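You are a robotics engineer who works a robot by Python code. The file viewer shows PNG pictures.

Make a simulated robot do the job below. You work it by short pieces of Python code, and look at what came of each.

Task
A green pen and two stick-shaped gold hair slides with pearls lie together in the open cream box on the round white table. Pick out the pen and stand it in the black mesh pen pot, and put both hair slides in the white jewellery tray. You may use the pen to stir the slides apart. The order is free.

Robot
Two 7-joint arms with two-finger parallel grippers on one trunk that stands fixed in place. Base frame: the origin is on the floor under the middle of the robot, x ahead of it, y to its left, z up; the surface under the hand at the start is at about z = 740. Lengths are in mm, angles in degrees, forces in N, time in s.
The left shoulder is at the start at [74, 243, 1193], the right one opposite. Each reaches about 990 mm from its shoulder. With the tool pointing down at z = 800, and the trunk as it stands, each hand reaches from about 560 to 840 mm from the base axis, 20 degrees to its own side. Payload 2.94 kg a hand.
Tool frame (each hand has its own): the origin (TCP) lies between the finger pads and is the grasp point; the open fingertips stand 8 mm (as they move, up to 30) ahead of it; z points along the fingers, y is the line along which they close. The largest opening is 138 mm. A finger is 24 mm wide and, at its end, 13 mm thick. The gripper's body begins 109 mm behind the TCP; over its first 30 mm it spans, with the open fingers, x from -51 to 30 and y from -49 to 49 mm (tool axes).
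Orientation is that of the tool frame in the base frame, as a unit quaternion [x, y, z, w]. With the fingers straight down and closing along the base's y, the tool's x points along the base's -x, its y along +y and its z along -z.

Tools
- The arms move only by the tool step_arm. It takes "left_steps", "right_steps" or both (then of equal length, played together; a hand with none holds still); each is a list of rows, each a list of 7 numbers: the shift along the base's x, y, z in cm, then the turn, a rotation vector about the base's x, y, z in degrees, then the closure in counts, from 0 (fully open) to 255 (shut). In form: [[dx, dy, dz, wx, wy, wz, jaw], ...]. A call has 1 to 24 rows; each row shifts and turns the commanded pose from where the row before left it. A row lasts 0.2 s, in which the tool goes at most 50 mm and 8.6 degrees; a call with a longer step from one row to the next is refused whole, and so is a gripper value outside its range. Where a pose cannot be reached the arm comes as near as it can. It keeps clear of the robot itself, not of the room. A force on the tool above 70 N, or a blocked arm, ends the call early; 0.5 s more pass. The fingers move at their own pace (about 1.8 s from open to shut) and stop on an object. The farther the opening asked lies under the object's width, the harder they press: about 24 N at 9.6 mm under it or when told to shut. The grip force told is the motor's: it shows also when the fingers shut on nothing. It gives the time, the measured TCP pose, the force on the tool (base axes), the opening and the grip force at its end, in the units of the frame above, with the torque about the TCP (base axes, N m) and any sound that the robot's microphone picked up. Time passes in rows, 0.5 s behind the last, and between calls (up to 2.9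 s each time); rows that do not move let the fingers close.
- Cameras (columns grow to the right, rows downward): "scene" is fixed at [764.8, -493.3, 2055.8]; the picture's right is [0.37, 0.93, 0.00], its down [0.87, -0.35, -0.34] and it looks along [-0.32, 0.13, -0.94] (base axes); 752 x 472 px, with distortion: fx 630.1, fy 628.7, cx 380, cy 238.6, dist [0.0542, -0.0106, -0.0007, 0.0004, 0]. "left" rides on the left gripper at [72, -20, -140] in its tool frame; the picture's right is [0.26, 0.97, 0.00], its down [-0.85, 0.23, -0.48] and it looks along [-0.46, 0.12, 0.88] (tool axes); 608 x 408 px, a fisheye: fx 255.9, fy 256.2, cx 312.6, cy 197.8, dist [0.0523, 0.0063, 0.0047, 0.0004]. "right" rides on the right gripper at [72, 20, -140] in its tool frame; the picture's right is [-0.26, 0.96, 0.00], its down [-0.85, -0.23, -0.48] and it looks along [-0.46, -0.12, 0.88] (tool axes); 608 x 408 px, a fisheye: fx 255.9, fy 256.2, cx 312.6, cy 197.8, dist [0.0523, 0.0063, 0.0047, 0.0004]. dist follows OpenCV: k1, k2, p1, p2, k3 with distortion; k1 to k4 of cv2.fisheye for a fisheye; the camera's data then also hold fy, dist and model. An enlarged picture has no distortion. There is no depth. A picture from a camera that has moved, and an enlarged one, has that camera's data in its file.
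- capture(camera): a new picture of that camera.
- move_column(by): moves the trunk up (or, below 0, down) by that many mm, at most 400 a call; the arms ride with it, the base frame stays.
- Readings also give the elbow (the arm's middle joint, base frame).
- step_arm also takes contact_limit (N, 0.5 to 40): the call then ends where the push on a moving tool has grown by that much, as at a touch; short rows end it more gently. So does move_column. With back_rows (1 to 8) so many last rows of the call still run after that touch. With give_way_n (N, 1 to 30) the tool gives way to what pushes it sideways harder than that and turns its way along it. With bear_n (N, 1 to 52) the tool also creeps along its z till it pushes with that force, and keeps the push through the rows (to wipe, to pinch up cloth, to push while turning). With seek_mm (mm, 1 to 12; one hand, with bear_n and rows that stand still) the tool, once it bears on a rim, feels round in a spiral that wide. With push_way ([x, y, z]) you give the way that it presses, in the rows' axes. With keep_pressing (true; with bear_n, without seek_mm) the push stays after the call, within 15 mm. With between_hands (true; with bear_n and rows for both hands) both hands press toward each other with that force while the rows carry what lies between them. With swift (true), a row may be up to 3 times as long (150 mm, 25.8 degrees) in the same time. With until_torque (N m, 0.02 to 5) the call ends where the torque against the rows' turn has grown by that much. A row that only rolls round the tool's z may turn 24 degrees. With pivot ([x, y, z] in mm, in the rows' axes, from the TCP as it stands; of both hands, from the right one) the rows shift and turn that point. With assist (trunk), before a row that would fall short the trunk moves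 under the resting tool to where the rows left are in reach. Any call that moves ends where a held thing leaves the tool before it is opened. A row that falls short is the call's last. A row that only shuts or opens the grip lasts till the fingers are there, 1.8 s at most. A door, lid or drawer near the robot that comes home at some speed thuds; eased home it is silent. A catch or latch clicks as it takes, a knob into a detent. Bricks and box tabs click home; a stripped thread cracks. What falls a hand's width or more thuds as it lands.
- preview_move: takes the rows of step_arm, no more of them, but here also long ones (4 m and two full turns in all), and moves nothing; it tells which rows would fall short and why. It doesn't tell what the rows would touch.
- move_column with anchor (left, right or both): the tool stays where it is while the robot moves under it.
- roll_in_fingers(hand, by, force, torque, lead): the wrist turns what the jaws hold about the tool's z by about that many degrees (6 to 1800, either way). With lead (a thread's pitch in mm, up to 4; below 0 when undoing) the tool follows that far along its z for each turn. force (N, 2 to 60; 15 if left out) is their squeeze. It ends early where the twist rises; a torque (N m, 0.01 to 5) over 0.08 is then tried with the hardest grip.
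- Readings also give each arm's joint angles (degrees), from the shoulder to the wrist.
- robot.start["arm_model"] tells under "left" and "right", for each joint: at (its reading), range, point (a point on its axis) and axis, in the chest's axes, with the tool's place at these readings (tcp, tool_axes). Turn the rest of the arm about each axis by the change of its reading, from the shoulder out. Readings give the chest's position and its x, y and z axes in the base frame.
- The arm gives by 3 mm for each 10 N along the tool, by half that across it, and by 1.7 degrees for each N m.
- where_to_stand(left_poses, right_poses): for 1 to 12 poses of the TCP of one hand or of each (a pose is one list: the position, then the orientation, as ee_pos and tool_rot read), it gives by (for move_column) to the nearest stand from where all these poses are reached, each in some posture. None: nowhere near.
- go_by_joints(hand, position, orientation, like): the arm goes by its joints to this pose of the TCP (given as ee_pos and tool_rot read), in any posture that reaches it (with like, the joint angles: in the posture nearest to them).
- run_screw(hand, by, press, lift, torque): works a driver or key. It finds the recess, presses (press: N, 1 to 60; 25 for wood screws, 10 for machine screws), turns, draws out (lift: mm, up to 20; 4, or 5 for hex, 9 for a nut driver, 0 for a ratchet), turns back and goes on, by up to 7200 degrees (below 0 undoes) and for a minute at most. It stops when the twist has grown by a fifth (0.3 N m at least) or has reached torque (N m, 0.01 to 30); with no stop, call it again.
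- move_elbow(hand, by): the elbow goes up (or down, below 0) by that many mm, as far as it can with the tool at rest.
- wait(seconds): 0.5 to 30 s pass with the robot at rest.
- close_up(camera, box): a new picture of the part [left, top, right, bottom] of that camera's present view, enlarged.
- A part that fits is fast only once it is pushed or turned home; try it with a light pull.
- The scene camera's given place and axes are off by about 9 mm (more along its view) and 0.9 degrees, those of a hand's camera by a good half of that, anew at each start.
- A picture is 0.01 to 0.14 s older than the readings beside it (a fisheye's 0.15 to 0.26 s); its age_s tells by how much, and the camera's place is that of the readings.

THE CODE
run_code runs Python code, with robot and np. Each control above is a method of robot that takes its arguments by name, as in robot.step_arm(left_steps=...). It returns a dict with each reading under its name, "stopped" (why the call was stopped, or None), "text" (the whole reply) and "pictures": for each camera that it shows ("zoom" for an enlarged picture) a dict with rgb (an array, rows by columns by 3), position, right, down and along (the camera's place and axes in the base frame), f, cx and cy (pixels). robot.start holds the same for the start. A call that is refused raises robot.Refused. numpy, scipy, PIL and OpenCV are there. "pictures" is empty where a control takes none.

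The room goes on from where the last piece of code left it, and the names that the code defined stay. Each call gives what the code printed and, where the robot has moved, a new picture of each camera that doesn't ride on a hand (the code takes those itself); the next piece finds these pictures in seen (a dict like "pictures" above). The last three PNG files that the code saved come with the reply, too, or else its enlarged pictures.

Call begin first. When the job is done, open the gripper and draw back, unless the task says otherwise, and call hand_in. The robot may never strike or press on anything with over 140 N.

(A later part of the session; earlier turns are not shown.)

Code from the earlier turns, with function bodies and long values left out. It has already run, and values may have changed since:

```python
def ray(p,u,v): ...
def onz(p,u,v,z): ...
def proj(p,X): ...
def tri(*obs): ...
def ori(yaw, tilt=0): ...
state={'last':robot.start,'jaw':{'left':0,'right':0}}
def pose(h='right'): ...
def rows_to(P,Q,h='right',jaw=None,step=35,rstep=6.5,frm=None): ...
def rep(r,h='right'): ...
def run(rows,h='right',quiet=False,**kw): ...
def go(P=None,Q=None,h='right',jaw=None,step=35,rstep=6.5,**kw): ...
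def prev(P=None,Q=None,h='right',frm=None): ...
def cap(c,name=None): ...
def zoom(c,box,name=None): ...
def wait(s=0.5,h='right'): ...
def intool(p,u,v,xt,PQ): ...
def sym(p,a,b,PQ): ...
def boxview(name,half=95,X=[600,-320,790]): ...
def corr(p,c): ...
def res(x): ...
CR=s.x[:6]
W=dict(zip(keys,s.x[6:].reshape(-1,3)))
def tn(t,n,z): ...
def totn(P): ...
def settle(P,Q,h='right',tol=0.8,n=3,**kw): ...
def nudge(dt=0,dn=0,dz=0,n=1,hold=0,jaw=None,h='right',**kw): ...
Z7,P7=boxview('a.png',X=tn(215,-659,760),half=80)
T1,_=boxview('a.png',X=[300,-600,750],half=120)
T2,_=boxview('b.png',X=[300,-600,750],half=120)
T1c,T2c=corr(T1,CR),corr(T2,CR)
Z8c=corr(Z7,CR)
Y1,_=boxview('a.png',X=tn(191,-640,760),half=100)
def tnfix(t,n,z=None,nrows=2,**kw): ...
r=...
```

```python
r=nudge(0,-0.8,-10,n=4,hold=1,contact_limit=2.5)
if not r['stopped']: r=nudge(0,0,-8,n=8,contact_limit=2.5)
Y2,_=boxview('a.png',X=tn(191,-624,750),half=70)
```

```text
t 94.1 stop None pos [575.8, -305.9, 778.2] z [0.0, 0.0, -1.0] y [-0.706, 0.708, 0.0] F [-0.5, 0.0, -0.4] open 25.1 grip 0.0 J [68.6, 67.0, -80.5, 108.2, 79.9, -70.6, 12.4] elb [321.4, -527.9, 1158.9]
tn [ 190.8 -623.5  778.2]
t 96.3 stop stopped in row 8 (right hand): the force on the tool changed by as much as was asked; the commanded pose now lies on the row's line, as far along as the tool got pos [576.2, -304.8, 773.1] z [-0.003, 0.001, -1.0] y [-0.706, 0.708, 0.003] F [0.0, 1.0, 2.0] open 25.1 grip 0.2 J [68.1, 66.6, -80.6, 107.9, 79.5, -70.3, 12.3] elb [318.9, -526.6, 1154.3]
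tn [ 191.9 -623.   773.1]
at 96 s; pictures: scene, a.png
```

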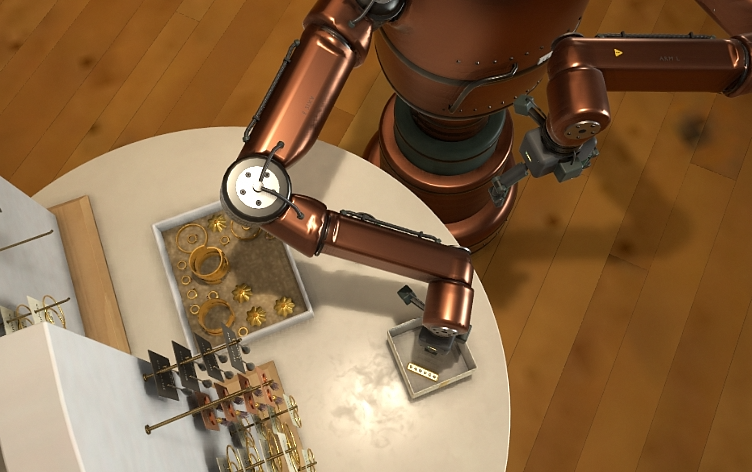

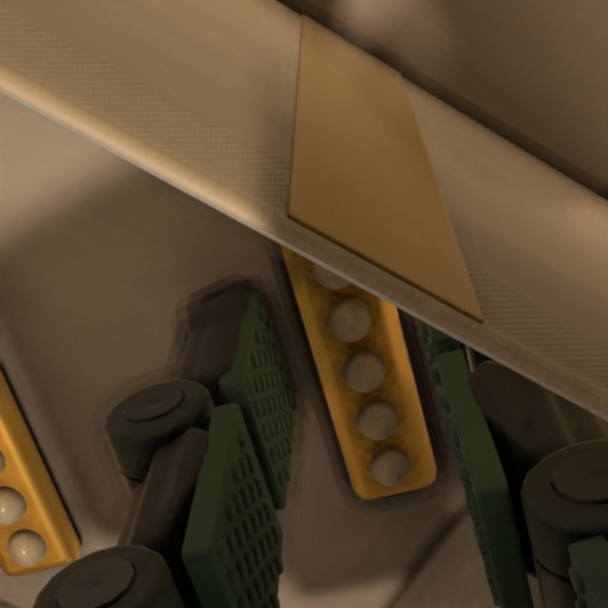

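```python
nudge(0,0,0.9,n=1,hold=1)
for j in (218,226,234,241): run([[0]*6+[j]],quiet=True)
wait(0.6)
boxview('a.png',X=tn(191,-624,750),half=70)
nudge(0,-3,20,n=5,contact_limit=4)
wait(0.5)
boxview('b.png',X=tn(191,-627,770),half=70);
```

```text
t 97.0 stop None pos [576.4, -305.1, 773.6] z [0.0, 0.0, -1.0] y [-0.706, 0.708, 0.0] F [-0.4, 1.1, 0.4] open 25.1 grip 0.1 J [68.2, 66.7, -80.6, 107.9, 79.5, -70.3, 12.3] elb [318.9, -526.6, 1154.3]
tn [ 191.8 -623.3  773.6]
t 100.5 stop None pos [576.6, -306.3, 774.2] z [-0.004, -0.002, -1.0] y [-0.706, 0.708, 0.002] F [-0.4, -1.1, 0.7] open 15.9 grip 23.4 J [68.2, 66.7, -80.5, 107.8, 79.7, -70.4, 12.1] elb [319.0, -524.8, 1154.2]
t 102.0 stop None pos [576.7, -307.4, 794.8] z [-0.004, -0.002, -1.0] y [-0.706, 0.708, 0.002] F [-0.2, 0.3, -0.9] open 15.9 grip 23.6 J [69.5, 68.0, -79.3, 109.1, 81.4, -72.1, 12.0] elb [318.7, -530.0, 1164.9]
tn [ 190.4 -625.2  794.8]
t 102.5 stop None pos [577.2, -307.4, 795.1] z [-0.004, -0.002, -1.0] y [-0.706, 0.708, 0.002] F [-0.5, -0.4, -0.8] open 15.9 grip 23.8 J [69.5, 68.0, -79.3, 109.0, 81.5, -72.1, 11.9] elb [319.5, -527.5, 1166.2]
at 103 s; pictures: scene, a.png, b.png
```

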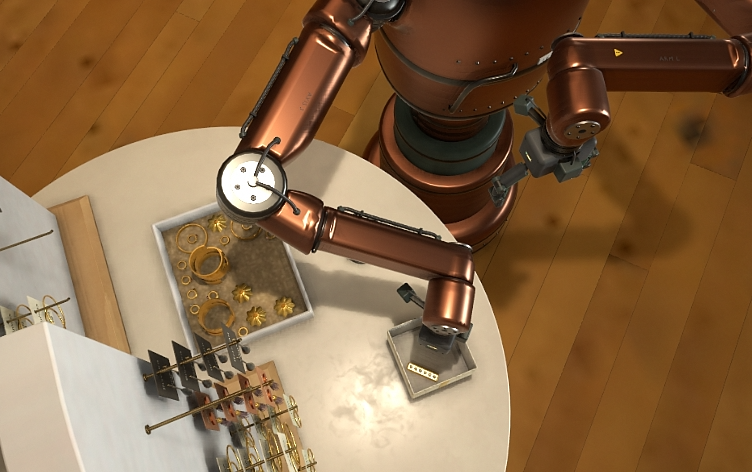

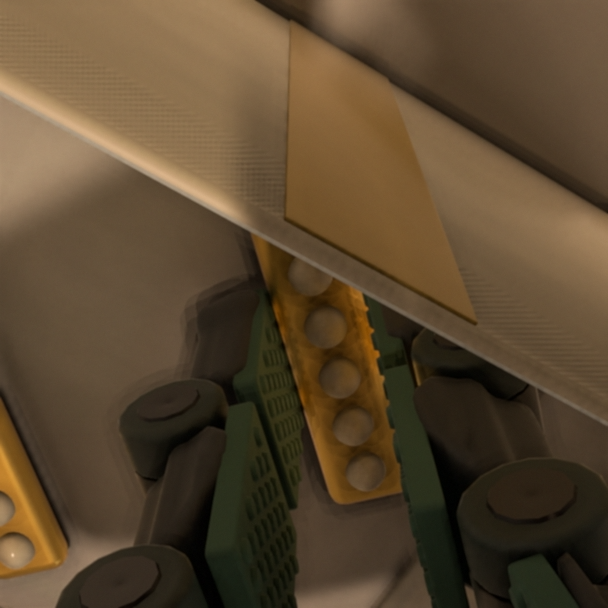

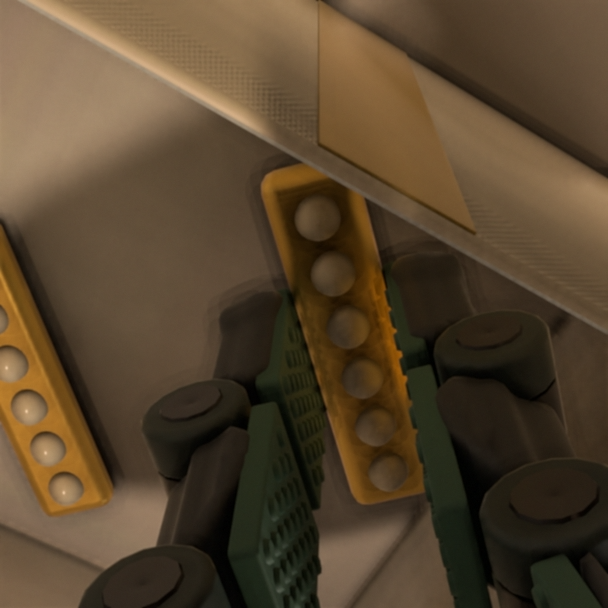

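```python
nudge(0,-18,40,n=6,contact_limit=4)
nudge(0,0,100,n=5)
prev([276,-578,900],ori(90))
go([276,-578,920],ori(90),step=25,rstep=5)
prev([276,-578,775],ori(90))
go([276,-578,850],ori(90),step=15)
wait(0.5)
boxview('a.png',X=[285,-585,760],half=110);
```

```text
t 104.8 stop None pos [590.2, -319.3, 835.0] z [-0.002, -0.001, -1.0] y [-0.707, 0.707, 0.001] F [0.6, 0.3, -0.4] open 15.9 grip 23.7 J [72.2, 69.7, -77.0, 107.6, 85.7, -75.3, 8.6] elb [316.7, -531.1, 1183.1]
tn [ 191.6 -643.1  835. ]
t 106.3 stop None pos [589.8, -321.2, 934.3] z [-0.003, 0.001, -1.0] y [-0.706, 0.708, 0.003] F [-1.1, 0.2, 0.5] open 15.9 grip 23.9 J [79.6, 73.8, -72.7, 109.9, 94.1, -83.4, 8.1] elb [306.3, -534.7, 1229.5]
tn [ 189.9 -644.2  934.3]
every row is in reach
t 110.3 stop None pos [274.5, -575.6, 920.1] z [0.004, 0.001, -1.0] y [-1.0, -0.003, -0.004] F [0.6, 0.6, 0.1] open 15.9 grip 23.7 J [63.7, 133.6, -86.5, 136.8, 99.5, -57.3, -74.9] elb [-36.5, -560.2, 1358.7]
every row is in reach
t 111.9 stop None pos [277.5, -581.5, 851.8] z [0.001, -0.004, -1.0] y [-1.0, -0.0, -0.001] F [0.2, -1.2, -0.2] open 15.9 grip 24.0 J [57.7, 126.2, -92.8, 134.8, 88.7, -47.5, -68.9] elb [4.5, -581.3, 1343.8]
t 112.4 stop None pos [277.4, -581.3, 851.6] z [0.001, -0.004, -1.0] y [-1.0, -0.0, -0.001] F [0.0, -0.6, 0.1] open 15.9 grip 24.0 J [57.7, 126.2, -92.8, 134.8, 88.6, -47.5, -68.8] elb [4.5, -581.3, 1343.8]
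at 112 s; pictures: scene, a.png
```

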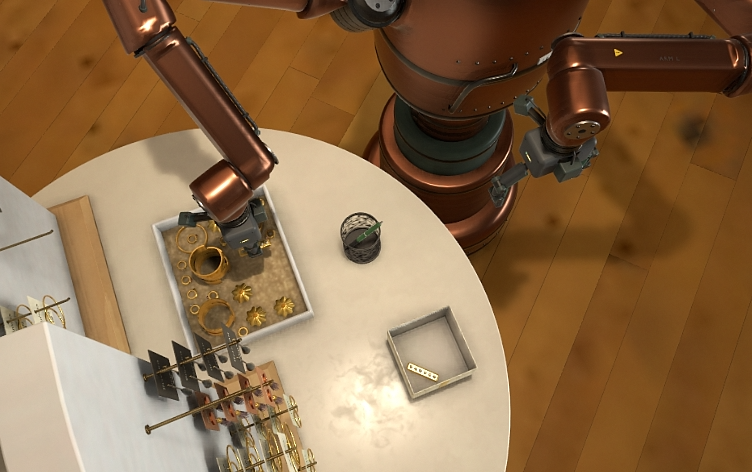

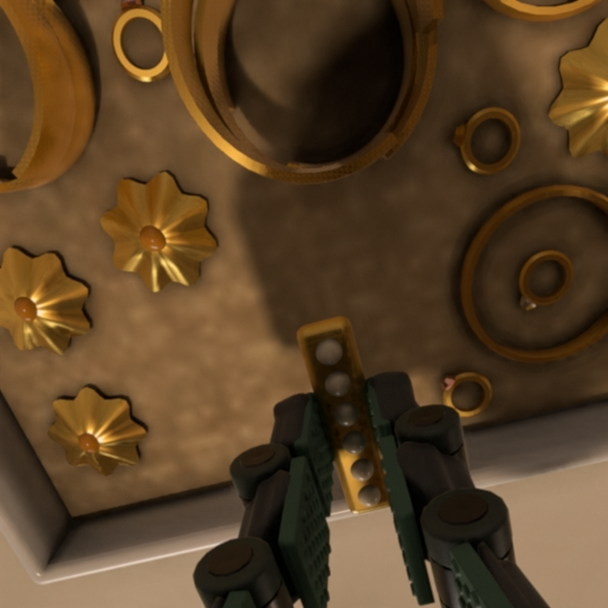

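```python
def xyz(dx=0,dy=0,dz=0,n=1,hold=0,jaw=None,h='right',**kw):
    j=state['jaw'][h] if jaw is None else jaw
    return run([[dx/10/n,dy/10/n,dz/10/n,0,0,0,j]]*n+[[0]*6+[j]]*hold,h,**kw)
r=xyz(0,0,-60,n=8,hold=1,contact_limit=3)
if not r['stopped']: r=xyz(0,0,-22,n=16,contact_limit=2.5)
boxview('a.png',X=[280,-580,755],half=100);
```

```text
t 115.2 stop None pos [278.6, -579.0, 790.2] z [0.001, -0.004, -1.0] y [-1.0, -0.0, -0.001] F [-0.4, -0.3, -0.5] open 15.9 grip 23.8 J [52.7, 118.9, -97.2, 131.8, 78.3, -40.0, -61.4] elb [41.0, -597.0, 1317.8]
t 117.9 stop stopped in row 11 (right hand): the force on the tool changed by as much as was asked; the commanded pose now lies on the row's line, as far along as the tool got pos [277.4, -580.7, 777.6] z [0.0, -0.003, -1.0] y [-1.0, 0.0, 0.0] F [0.4, -0.3, 1.2] open 15.9 grip 23.5 J [51.5, 117.4, -98.2, 130.8, 76.5, -38.2, -60.2] elb [46.0, -597.9, 1312.9]
at 118 s; pictures: scene, a.png
```

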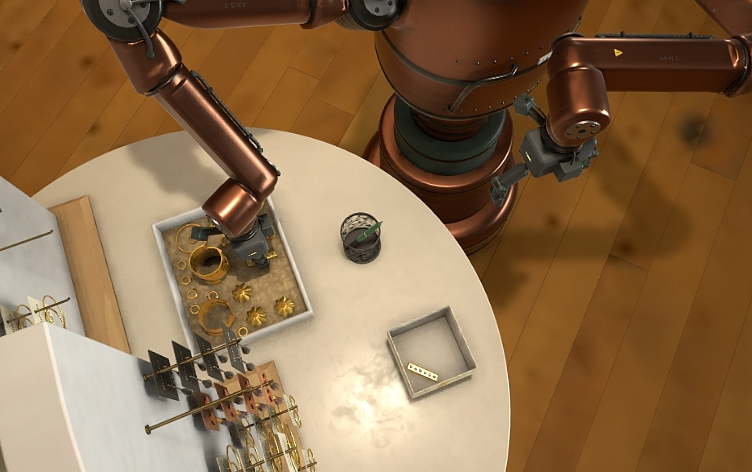

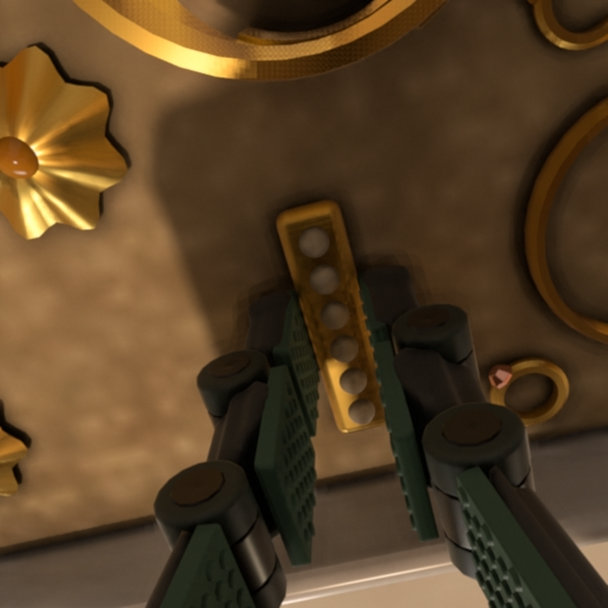

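```python
xyz(0,0,0.7,n=1)
for j in (228,220,208): run([[0]*6+[j]],quiet=True)
wait(0.5)
xyz(0,0,30,n=5)
xyz(0,0,115,n=5)
boxview('a.png',X=[285,-585,760],half=90)
go(tn(191.5,-692.5,925),ori(45),step=25,rstep=5)
wait(0.7)
print(totn(pose()[0]))
Y1,_=boxview('b.png',X=tn(191,-670,760),half=100)
print(proj(corr(Y1,CR),[W[k] for k in ('s2p1','s2p6','rim+-','rim--','rim++')]))
```

```text
t 118.7 stop None pos [276.4, -580.2, 780.3] z [0.001, -0.004, -1.0] y [-1.0, -0.0, -0.001] F [-0.3, -0.8, -0.1] open 15.9 grip 24.0 J [51.5, 117.7, -98.1, 131.1, 76.3, -38.3, -60.2] elb [49.8, -597.5, 1313.6]
t 121.3 stop None pos [277.1, -580.4, 779.1] z [-0.001, -0.004, -1.0] y [-1.0, 0.0, 0.001] F [-0.2, -0.5, 0.7] open 25.9 grip 0.1 J [51.4, 117.5, -98.0, 130.9, 76.6, -38.3, -60.4] elb [48.1, -599.7, 1312.5]
t 122.8 stop None pos [276.8, -579.7, 810.6] z [-0.001, -0.004, -1.0] y [-1.0, 0.0, 0.001] F [-0.7, 0.2, -0.7] open 25.9 grip 0.1 J [52.9, 121.3, -95.0, 132.8, 82.0, -41.8, -64.2] elb [31.9, -590.9, 1326.6]
t 124.3 stop None pos [278.6, -579.6, 925.2] z [0.001, -0.004, -1.0] y [-1.0, -0.0, -0.001] F [0.0, 0.5, -0.2] open 25.9 grip 0.0 J [61.3, 133.1, -83.5, 135.8, 100.8, -57.7, -75.2] elb [-30.3, -561.8, 1365.0]
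t 128.3 stop None pos [624.5, -357.3, 925.4] z [0.001, 0.003, -1.0] y [-0.706, 0.708, 0.001] F [-0.5, -0.7, 0.1] open 25.9 grip 0.0 J [78.3, 72.5, -71.1, 101.0, 94.0, -84.5, 0.3] elb [313.5, -530.9, 1212.3]
t 129.0 stop None pos [624.8, -357.0, 925.0] z [-0.002, 0.006, -1.0] y [-0.706, 0.708, 0.006] F [0.2, 0.0, 0.1] open 25.9 grip 0.2 J [78.3, 72.6, -71.1, 101.1, 93.9, -84.3, 0.3] elb [313.5, -530.9, 1212.3]
[ 189.4 -694.2  925. ]
[[243.1 318.5]
 [268.9 416.7]
 [121.1 464.1]
 [302.7 122.1]
 [392.1 601.3]]
at 129 s; pictures: scene, a.png, b.png
```

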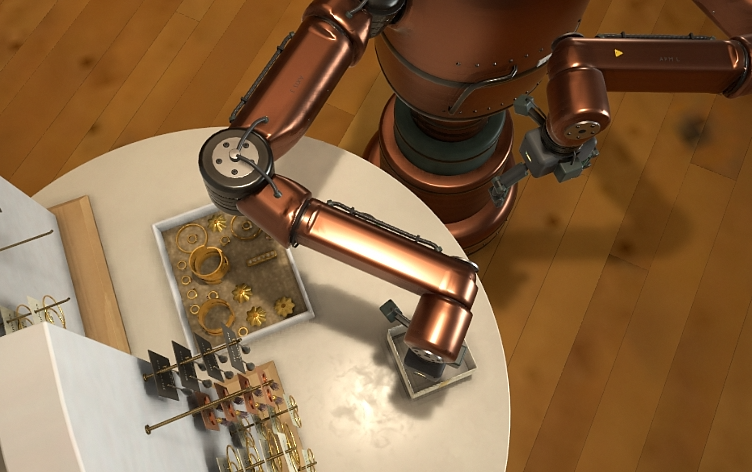

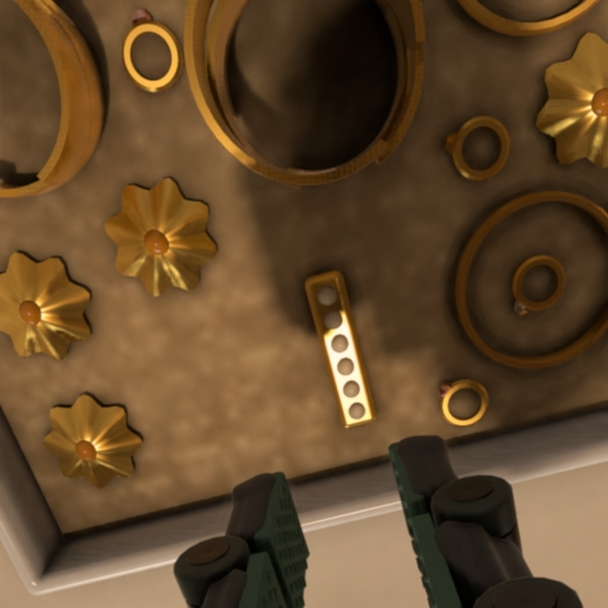

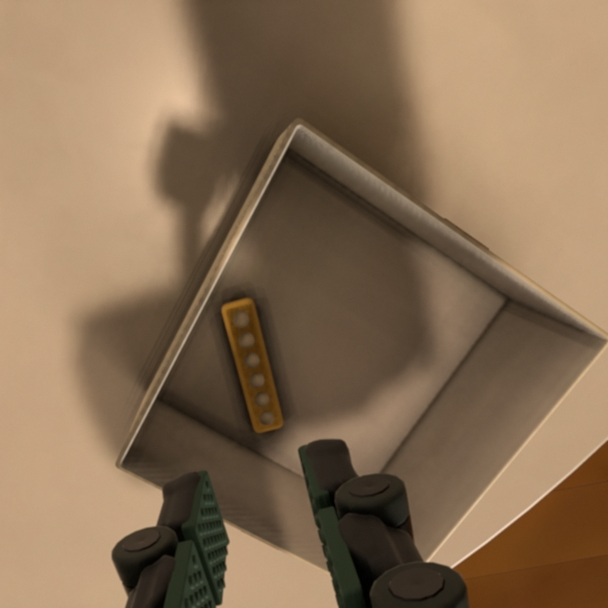

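```python
r=tnfix(191,-691.5,872,6)
r=tnfix(191.3,-692,825,8,contact_limit=2)
if not r['stopped']:
    c=totn(pose()[0]); r=nudge(0.6*(191.5-c[0]),0.6*(-692.8-c[1]),788-c[2],n=8,hold=1,contact_limit=2)
Y2,_=boxview('a.png',X=tn(191,-694,755),half=90)
```

```text
t 130.8 stop None pos [621.3, -351.1, 871.2] z [-0.002, 0.006, -1.0] y [-0.706, 0.708, 0.006] F [0.7, 0.1, -0.8] open 25.9 grip 0.0 J [73.7, 70.1, -73.3, 100.7, 89.6, -79.3, 1.3] elb [319.2, -529.2, 1192.5]
tn [ 191.1 -687.6  871.2]
t 133.3 stop None pos [628.0, -354.2, 826.2] z [-0.002, 0.006, -1.0] y [-0.706, 0.708, 0.006] F [0.7, -0.8, 0.0] open 25.9 grip 0.0 J [70.2, 67.4, -74.4, 97.7, 86.3, -75.9, 0.4] elb [322.8, -526.5, 1169.2]
tn [ 193.6 -694.5  826.2]
t 135.4 stop None pos [625.3, -352.5, 786.2] z [-0.002, 0.006, -1.0] y [-0.706, 0.708, 0.006] F [-0.1, 0.4, 0.2] open 25.9 grip 0.2 J [68.1, 65.4, -76.6, 95.9, 84.1, -72.4, 0.4] elb [325.2, -519.9, 1152.1]
tn [ 192.9 -691.4  786.2]
at 135 s; pictures: scene, a.png
```

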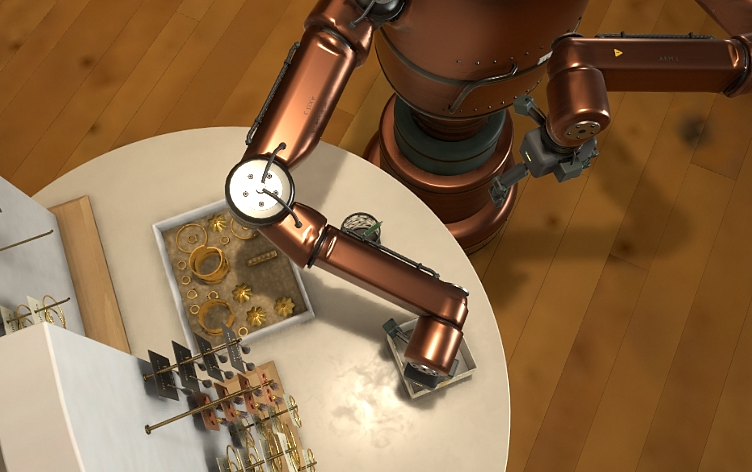

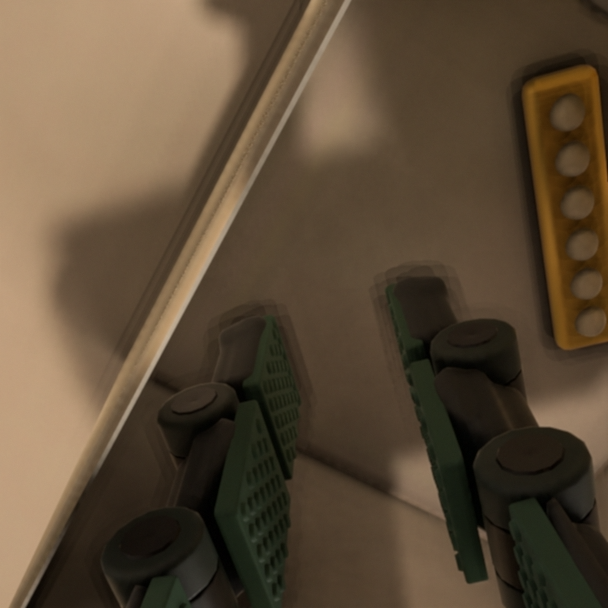

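```python
Y2c=corr(Y2,CR)
print(totn(onz(Y2c,567,113,749.5)),totn(onz(Y2c,591,323,749.5)))
r=nudge(0,4,40,n=6,contact_limit=3)
r=go(tn(205,-660,905),ori(45),step=15)
wait(0.8)
Y3,_=boxview('a.png',X=tn(191,-659,770),half=110)
print(proj(corr(Y3,CR),[W[k] for k in ('s2p1','s2p6','rim+-','rim--','rim++','rim-+')]))
zoom('scene',[140,170,400,370],'b.png');
```

```text
[ 156.1 -634.1  749.5] [ 206.7 -633.9  749.5]
t 137.6 stop None pos [622.1, -349.8, 827.5] z [0.0, 0.004, -1.0] y [-0.706, 0.708, 0.003] F [-0.9, 0.4, -0.6] open 25.9 grip 0.0 J [70.3, 68.0, -74.7, 99.2, 86.2, -75.7, 1.4] elb [317.5, -528.1, 1171.4]
tn [ 192.5 -687.2  827.5]
t 139.2 stop None pos [610.7, -322.2, 905.2] z [0.0, 0.004, -1.0] y [-0.706, 0.708, 0.003] F [-0.2, -0.2, 0.5] open 25.9 grip 0.2 J [76.4, 70.4, -72.1, 105.1, 91.1, -82.1, 5.9] elb [315.9, -529.6, 1207.3]
t 140.0 stop None pos [610.9, -322.4, 905.2] z [-0.002, 0.006, -1.0] y [-0.706, 0.708, 0.006] F [-0.4, 0.1, -0.3] open 25.9 grip 0.0 J [76.5, 70.4, -72.1, 105.0, 91.2, -82.2, 5.8] elb [315.9, -529.6, 1207.3]
[[242.1 320.8]
 [272.2 414.2]
 [104.9 461.1]
 [253.5 122.7]
 [378.  591.7]
 [574.9 337.3]]
at 140 s; pictures: scene, a.png, b.png
```

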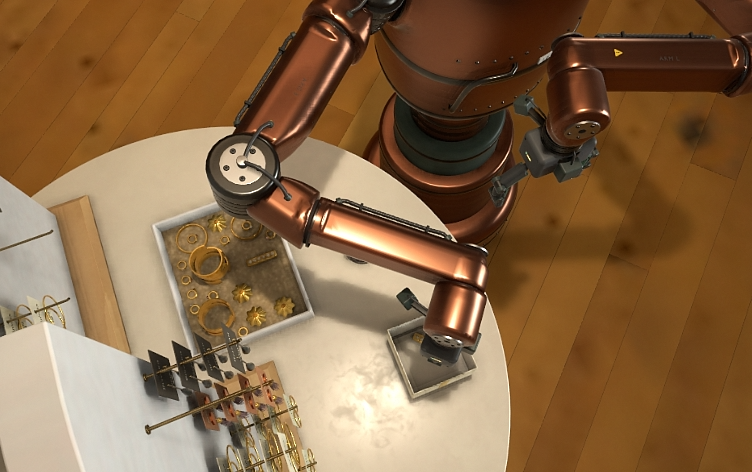

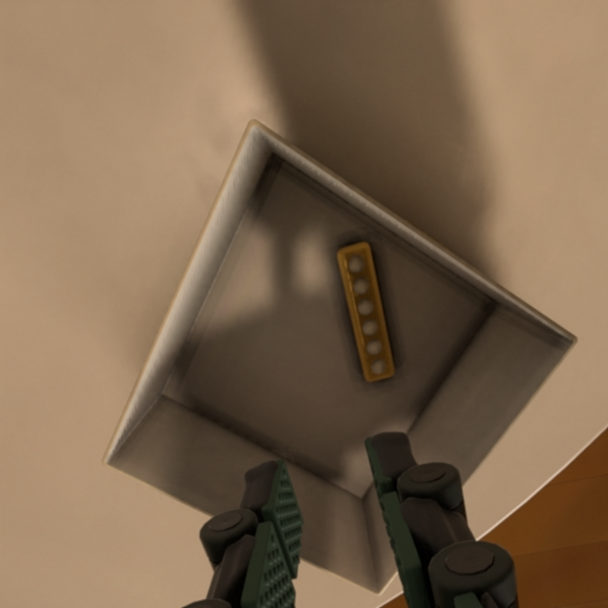

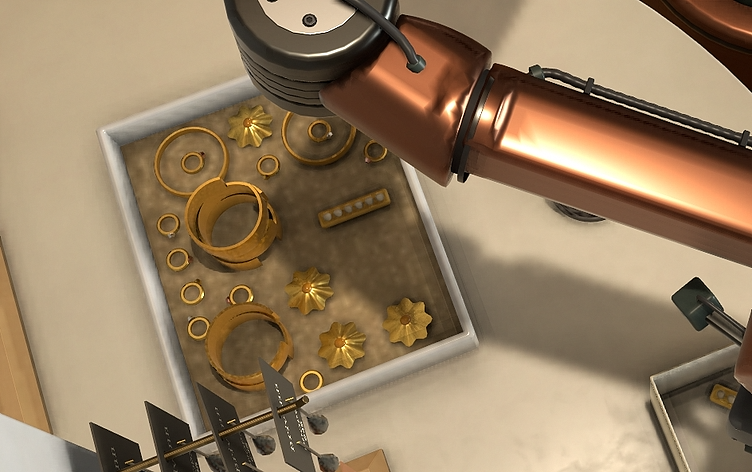

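```python
Y3c=corr(Y3,CR)
print(totn(onz(Y3c,355,265,749.5)),totn(onz(Y3c,378,367,749.5)))
go(tn(184,-634,875),ori(45),step=10)
r=nudge(0,0,-45,n=8,hold=1,contact_limit=2)
if not r['stopped']:
    c=totn(pose()[0]); r=nudge(0.5*(184-c[0]),0.5*(-633.8-c[1]),789-c[2],n=8,hold=1,contact_limit=2)
Y4,_=boxview('a.png',X=tn(184,-634,755),half=90)
```

```text
[ 156.2 -633.8  749.5] [ 206.6 -633.3  749.5]
t 141.3 stop None pos [581.5, -319.3, 875.9] z [0.0, 0.004, -1.0] y [-0.706, 0.708, 0.003] F [-0.3, -0.4, 0.1] open 25.9 grip 0.0 J [72.9, 72.6, -72.9, 111.4, 88.2, -79.1, 9.6] elb [302.4, -541.6, 1198.5]
t 143.6 stop None pos [578.7, -317.6, 830.0] z [0.001, -0.002, -1.0] y [-0.712, 0.702, -0.002] F [-0.4, 0.1, -1.0] open 25.9 grip 0.1 J [69.2, 70.1, -74.7, 110.1, 83.5, -76.0, 10.0] elb [312.7, -535.5, 1175.4]
tn [ 184.6 -633.8  830. ]
t 145.8 stop None pos [579.3, -318.6, 789.7] z [0.003, -0.001, -1.0] y [-0.712, 0.702, -0.003] F [-0.3, -0.7, -1.0] open 25.9 grip 0.0 J [66.6, 67.7, -77.1, 107.5, 80.1, -72.4, 9.9] elb [314.6, -531.5, 1159.8]
tn [ 184.3 -634.9  789.7]
at 146 s; pictures: scene, a.png
```

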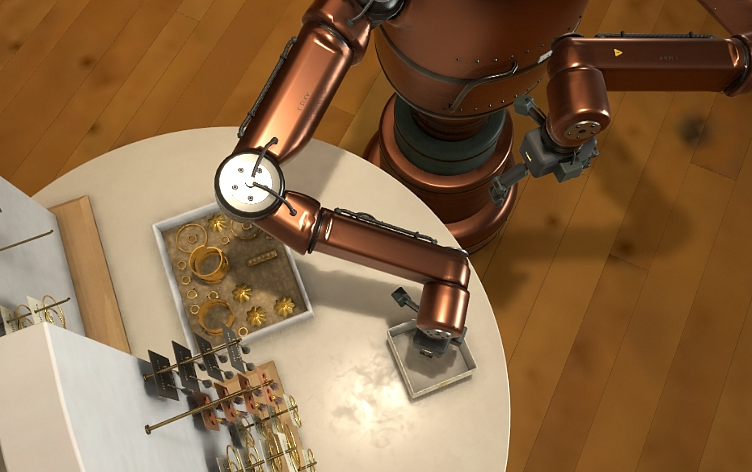

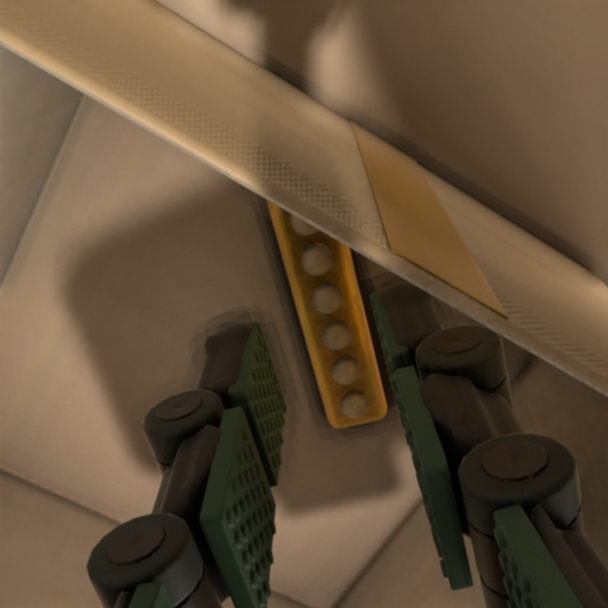

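```python
r=nudge(0,0.8,-11,n=4,hold=1,contact_limit=2.5)
if not r['stopped']: r=nudge(0,0,-9,n=9,contact_limit=2.5)
Y4,_=boxview('a.png',X=tn(184,-634,750),half=70)
```

```text
t 147.1 stop None pos [578.3, -317.8, 778.4] z [0.003, -0.001, -1.0] y [-0.712, 0.702, -0.003] F [1.0, 0.3, 0.5] open 25.9 grip 0.0 J [65.7, 67.1, -77.5, 106.8, 79.1, -71.6, 9.9] elb [315.0, -529.0, 1149.0]
tn [ 184.2 -633.6  778.4]
t 148.9 stop stopped in row 6 (right hand): the force on the tool changed by as much as was asked; the commanded pose now lies on the row's line, as far along as the tool got pos [578.1, -317.9, 772.6] z [0.003, -0.001, -1.0] y [-0.712, 0.702, -0.003] F [-0.8, -0.9, 2.7] open 26.0 grip 0.2 J [65.3, 66.7, -77.6, 106.6, 78.6, -71.3, 9.9] elb [314.3, -526.9, 1148.2]
tn [ 184.  -633.6  772.6]
at 149 s; pictures: scene, a.png
```

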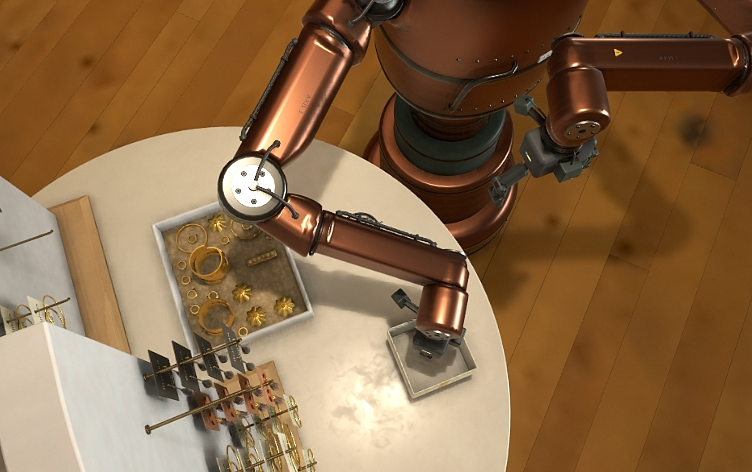

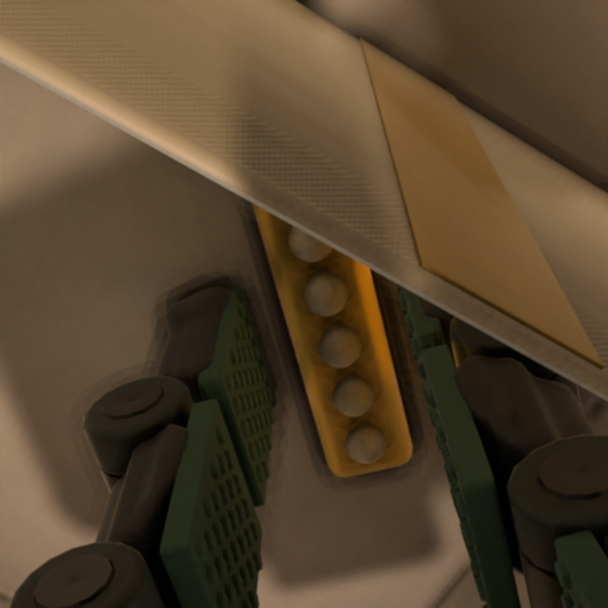

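```python
nudge(0,0,1.1,n=1,hold=1)
for j in (218,226,234,241): run([[0]*6+[j]],quiet=True)
wait(0.6)
nudge(2,-5,25,n=5,contact_limit=4)
wait(0.5)
boxview('b.png',X=tn(186,-639,775),half=70);
```

```text
t 149.4 stop None pos [579.1, -319.4, 773.6] z [0.003, -0.001, -1.0] y [-0.712, 0.702, -0.003] F [0.8, 0.3, 1.2] open 25.8 grip 0.0 J [65.4, 66.8, -77.5, 106.5, 78.8, -71.4, 9.8] elb [314.5, -527.0, 1147.8]
tn [ 183.6 -635.3  773.6]
t 152.4 stop None pos [579.9, -317.7, 774.6] z [-0.001, -0.003, -1.0] y [-0.712, 0.702, -0.001] F [0.7, 0.3, 1.0] open 16.0 grip 24.2 J [65.4, 66.7, -77.5, 106.5, 78.9, -71.5, 9.8] elb [314.0, -530.0, 1148.8]
t 153.9 stop None pos [584.7, -320.4, 800.8] z [0.0, 0.0, -1.0] y [-0.712, 0.702, 0.0] F [-0.2, 0.2, 0.2] open 16.0 grip 23.8 J [67.1, 67.8, -76.1, 107.1, 81.1, -73.6, 9.2] elb [315.1, -531.3, 1159.4]
tn [ 186.9 -640.   800.8]
t 154.4 stop None pos [584.8, -320.2, 800.8] z [0.0, 0.0, -1.0] y [-0.712, 0.702, 0.0] F [1.2, 0.5, 0.0] open 16.0 grip 24.2 J [67.1, 67.7, -76.1, 107.0, 81.1, -73.6, 9.2] elb [314.0, -529.7, 1160.0]
at 154 s; pictures: scene, b.png
```

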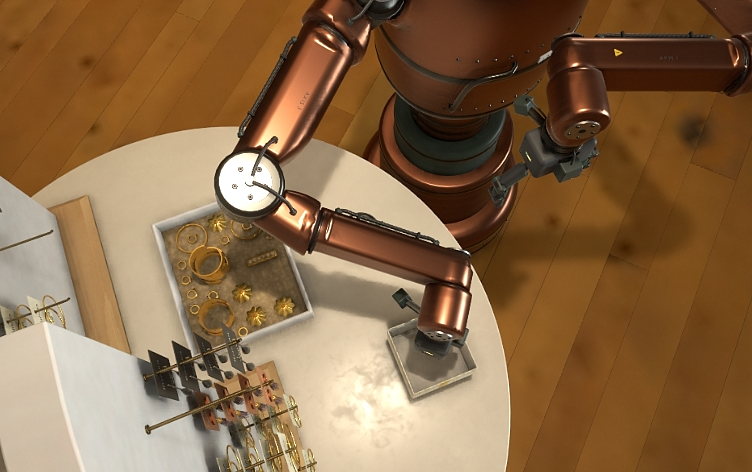

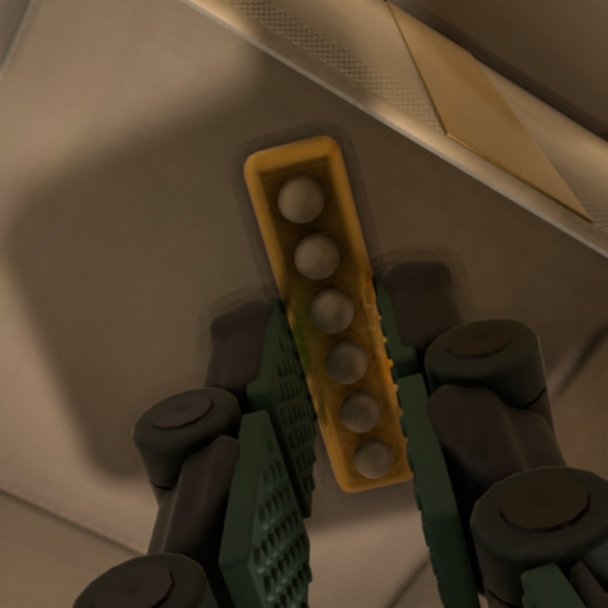

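```python
nudge(3,-10,35,n=5,contact_limit=4)
nudge(0,0,100,n=5)
go([326,-574,925],ori(90),step=25,rstep=5)
go([326,-574,830],ori(90),step=15)
wait(0.5)
V,_=boxview('a.png',X=[315,-585,760],half=110)
print(proj(corr(V,CR),[pose()[0]*[1,1,0]+[dx,dy,750] for dx,dy in [(0,-36),(0,30),(-26,0),(26,0)]]))
```

```text
t 156.3 stop None pos [592.7, -324.6, 834.8] z [0.0, 0.0, -1.0] y [-0.712, 0.702, 0.0] F [-0.3, 0.2, 0.0] open 16.0 grip 23.4 J [69.6, 69.2, -74.1, 106.6, 84.5, -76.6, 7.4] elb [316.1, -533.0, 1177.7]
tn [ 189.6 -648.6  834.8]
t 157.9 stop None pos [595.1, -324.2, 933.2] z [-0.001, -0.003, -1.0] y [-0.712, 0.702, -0.001] F [-0.4, 0.0, -1.1] open 16.0 grip 23.7 J [77.5, 73.1, -70.3, 108.9, 93.0, -84.6, 7.1] elb [307.5, -537.2, 1225.9]
tn [ 191.6 -650.   933.2]
t 161.5 stop None pos [323.4, -577.0, 925.6] z [0.003, -0.003, -1.0] y [-1.0, 0.003, -0.003] F [-0.2, 0.2, -1.2] open 16.0 grip 23.4 J [59.9, 126.3, -78.8, 131.4, 101.1, -59.8, -71.5] elb [5.2, -580.3, 1352.5]
t 163.3 stop None pos [327.9, -575.7, 831.5] z [0.004, 0.007, -1.0] y [-1.0, 0.003, -0.004] F [0.0, -0.5, -1.4] open 16.0 grip 23.6 J [51.9, 117.4, -85.4, 129.0, 88.8, -47.6, -64.9] elb [56.0, -595.0, 1318.8]
t 163.8 stop None pos [327.9, -575.6, 831.5] z [0.004, 0.007, -1.0] y [-1.0, 0.003, -0.004] F [-0.5, 0.6, -0.1] open 16.0 grip 23.9 J [51.9, 117.4, -85.4, 129.0, 88.8, -47.6, -64.9] elb [56.0, -595.0, 1318.8]
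[[263.4 286.5]
 [305.3 442.6]
 [352.1 360.2]
 [224.8 392.8]]
at 164 s; pictures: scene, a.png
```

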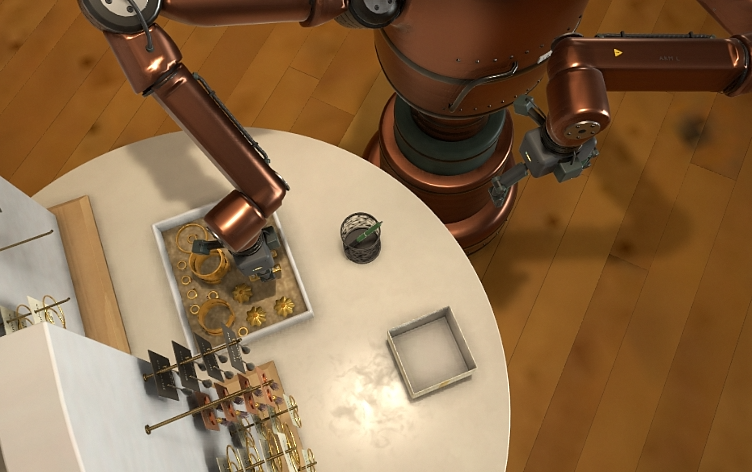

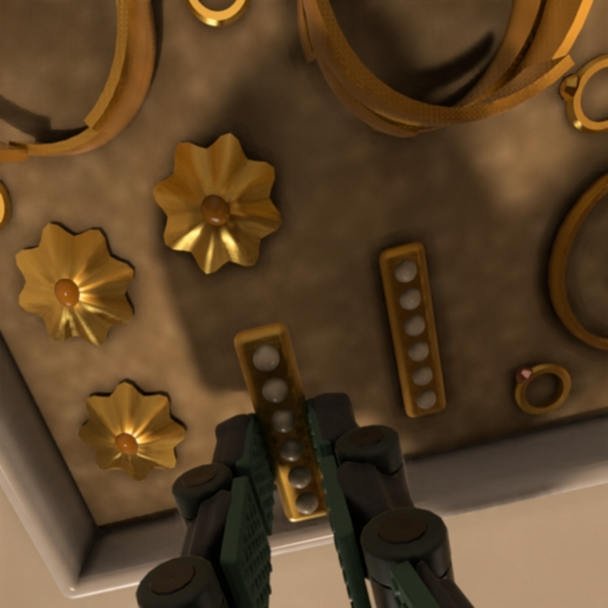

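```python
r=xyz(-5,1.5,-42,n=7,hold=1,contact_limit=3)
if not r['stopped']: r=xyz(0,0,-20,n=16,contact_limit=2.5)
boxview('a.png',X=[320,-580,755],half=100);
```

```text
t 166.0 stop None pos [322.0, -571.8, 790.2] z [0.004, 0.007, -1.0] y [-1.0, 0.003, -0.004] F [0.1, 0.1, 0.1] open 16.0 grip 24.0 J [48.2, 113.6, -87.9, 127.8, 82.2, -42.8, -60.6] elb [69.6, -602.4, 1301.8]
t 168.7 stop stopped in row 11 (right hand): the force on the tool changed by as much as was asked; the commanded pose now lies on the row's line, as far along as the tool got pos [323.9, -572.4, 779.1] z [0.004, 0.004, -1.0] y [-1.0, 0.006, -0.004] F [1.2, 0.9, 1.2] open 16.0 grip 24.1 J [47.3, 112.1, -88.3, 126.9, 80.4, -41.9, -59.3] elb [77.0, -605.7, 1299.2]
at 169 s; pictures: scene, a.png
```

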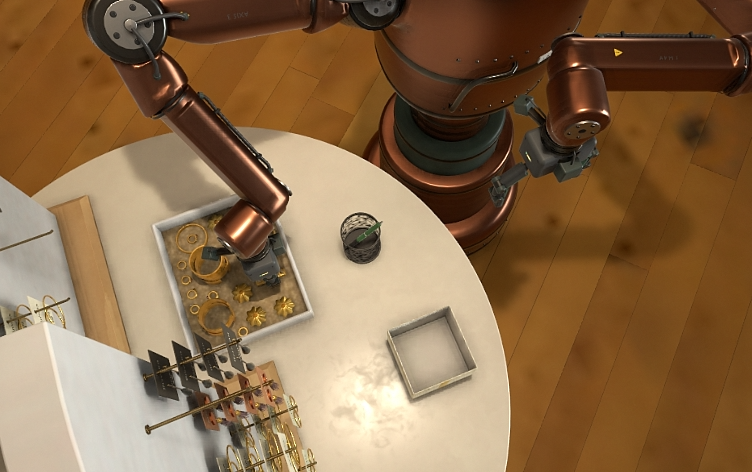

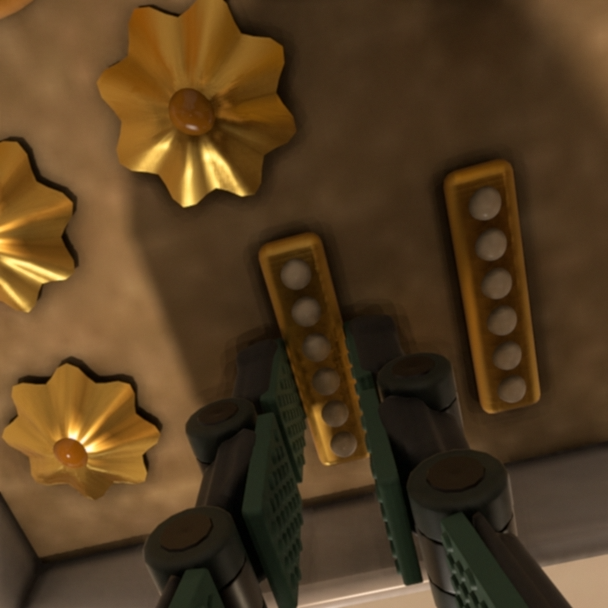

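```python
for j in (228,220,208): run([[0]*6+[j]],quiet=True)
wait(0.5)
xyz(0,0,30,n=5)
xyz(0,0,150,n=6)
prev([270,-500,1085],ori(30))
go([270,-500,1085],ori(30),jaw=0,step=25,rstep=5)
wait(3)
zoom('scene',[140,170,400,370],'a.png')
zoom('scene',[320,195,500,410],'b.png')
cap('right','c.png');
```

```text
t 171.7 stop None pos [323.1, -571.7, 778.9] z [0.006, 0.006, -1.0] y [-1.0, 0.003, -0.006] F [-0.1, -1.0, -0.6] open 24.7 grip 0.0 J [47.3, 112.1, -88.2, 127.0, 80.6, -42.0, -59.4] elb [79.9, -605.9, 1293.9]
t 173.1 stop None pos [323.3, -569.5, 808.9] z [0.006, 0.006, -1.0] y [-1.0, 0.003, -0.006] F [-0.3, -0.4, 0.2] open 24.7 grip 0.1 J [48.8, 115.5, -85.9, 129.0, 84.7, -44.8, -61.9] elb [62.2, -602.2, 1312.1]
t 175.0 stop None pos [320.6, -572.8, 959.0] z [0.006, 0.006, -1.0] y [-1.0, 0.003, -0.006] F [-0.1, 0.1, 0.5] open 24.7 grip 0.1 J [60.1, 129.0, -74.2, 131.7, 106.0, -63.3, -73.5] elb [-6.8, -570.4, 1362.8]
every row is in reach
t 178.1 stop None pos [272.3, -499.7, 1086.9] z [-0.005, 0.005, -1.0] y [-0.499, 0.867, 0.007] F [0.1, 1.2, -0.4] open 137.8 grip 0.0 J [63.7, 142.4, -52.8, 140.1, 126.2, -78.3, -11.7] elb [-79.1, -521.0, 1399.1]
t 181.1 stop None pos [272.3, -499.7, 1086.8] z [-0.007, 0.004, -1.0] y [-0.5, 0.866, 0.007] F [0.0, -0.4, -0.7] open 137.8 grip 0.0 J [63.7, 142.3, -52.8, 140.0, 126.2, -78.3, -11.7] elb [-79.1, -521.0, 1399.1]
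at 181 s; pictures: scene, a.png, b.png, c.png
```

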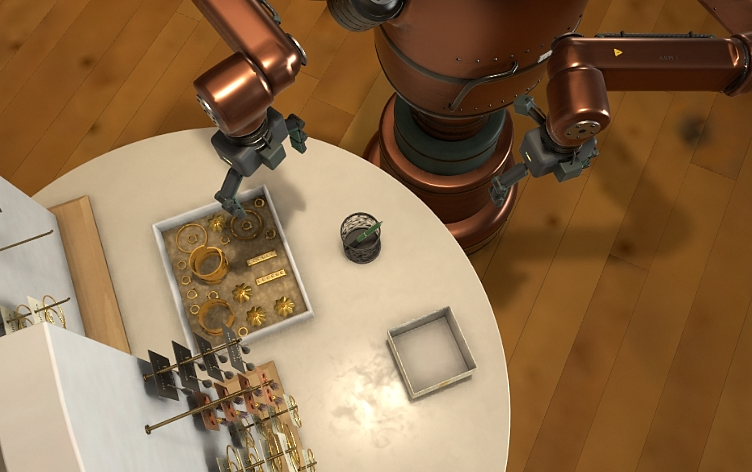

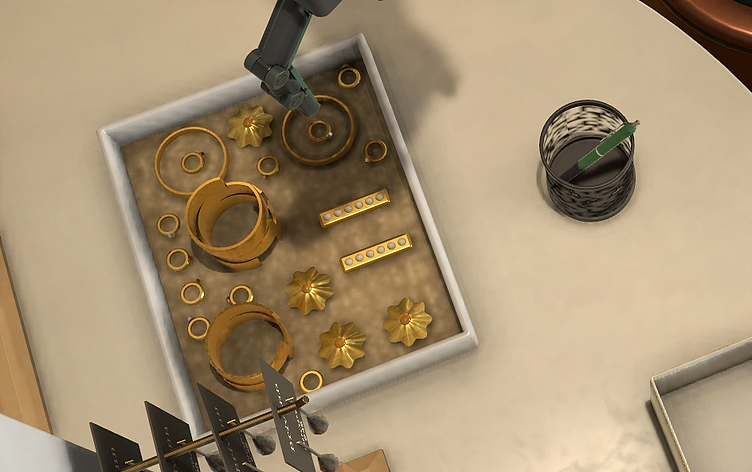

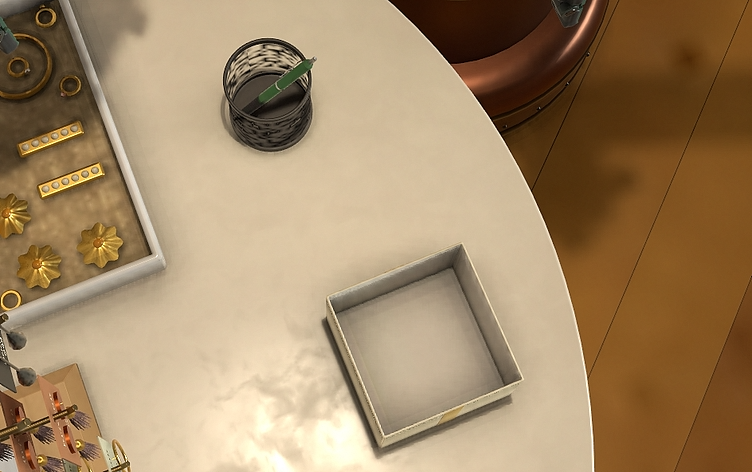

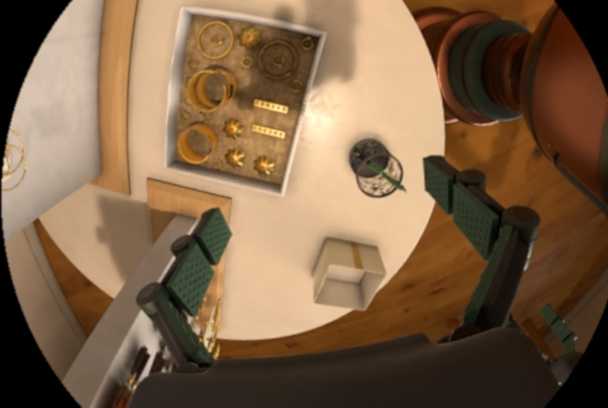

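Request:
hand_in()

```text
Handed in.
```

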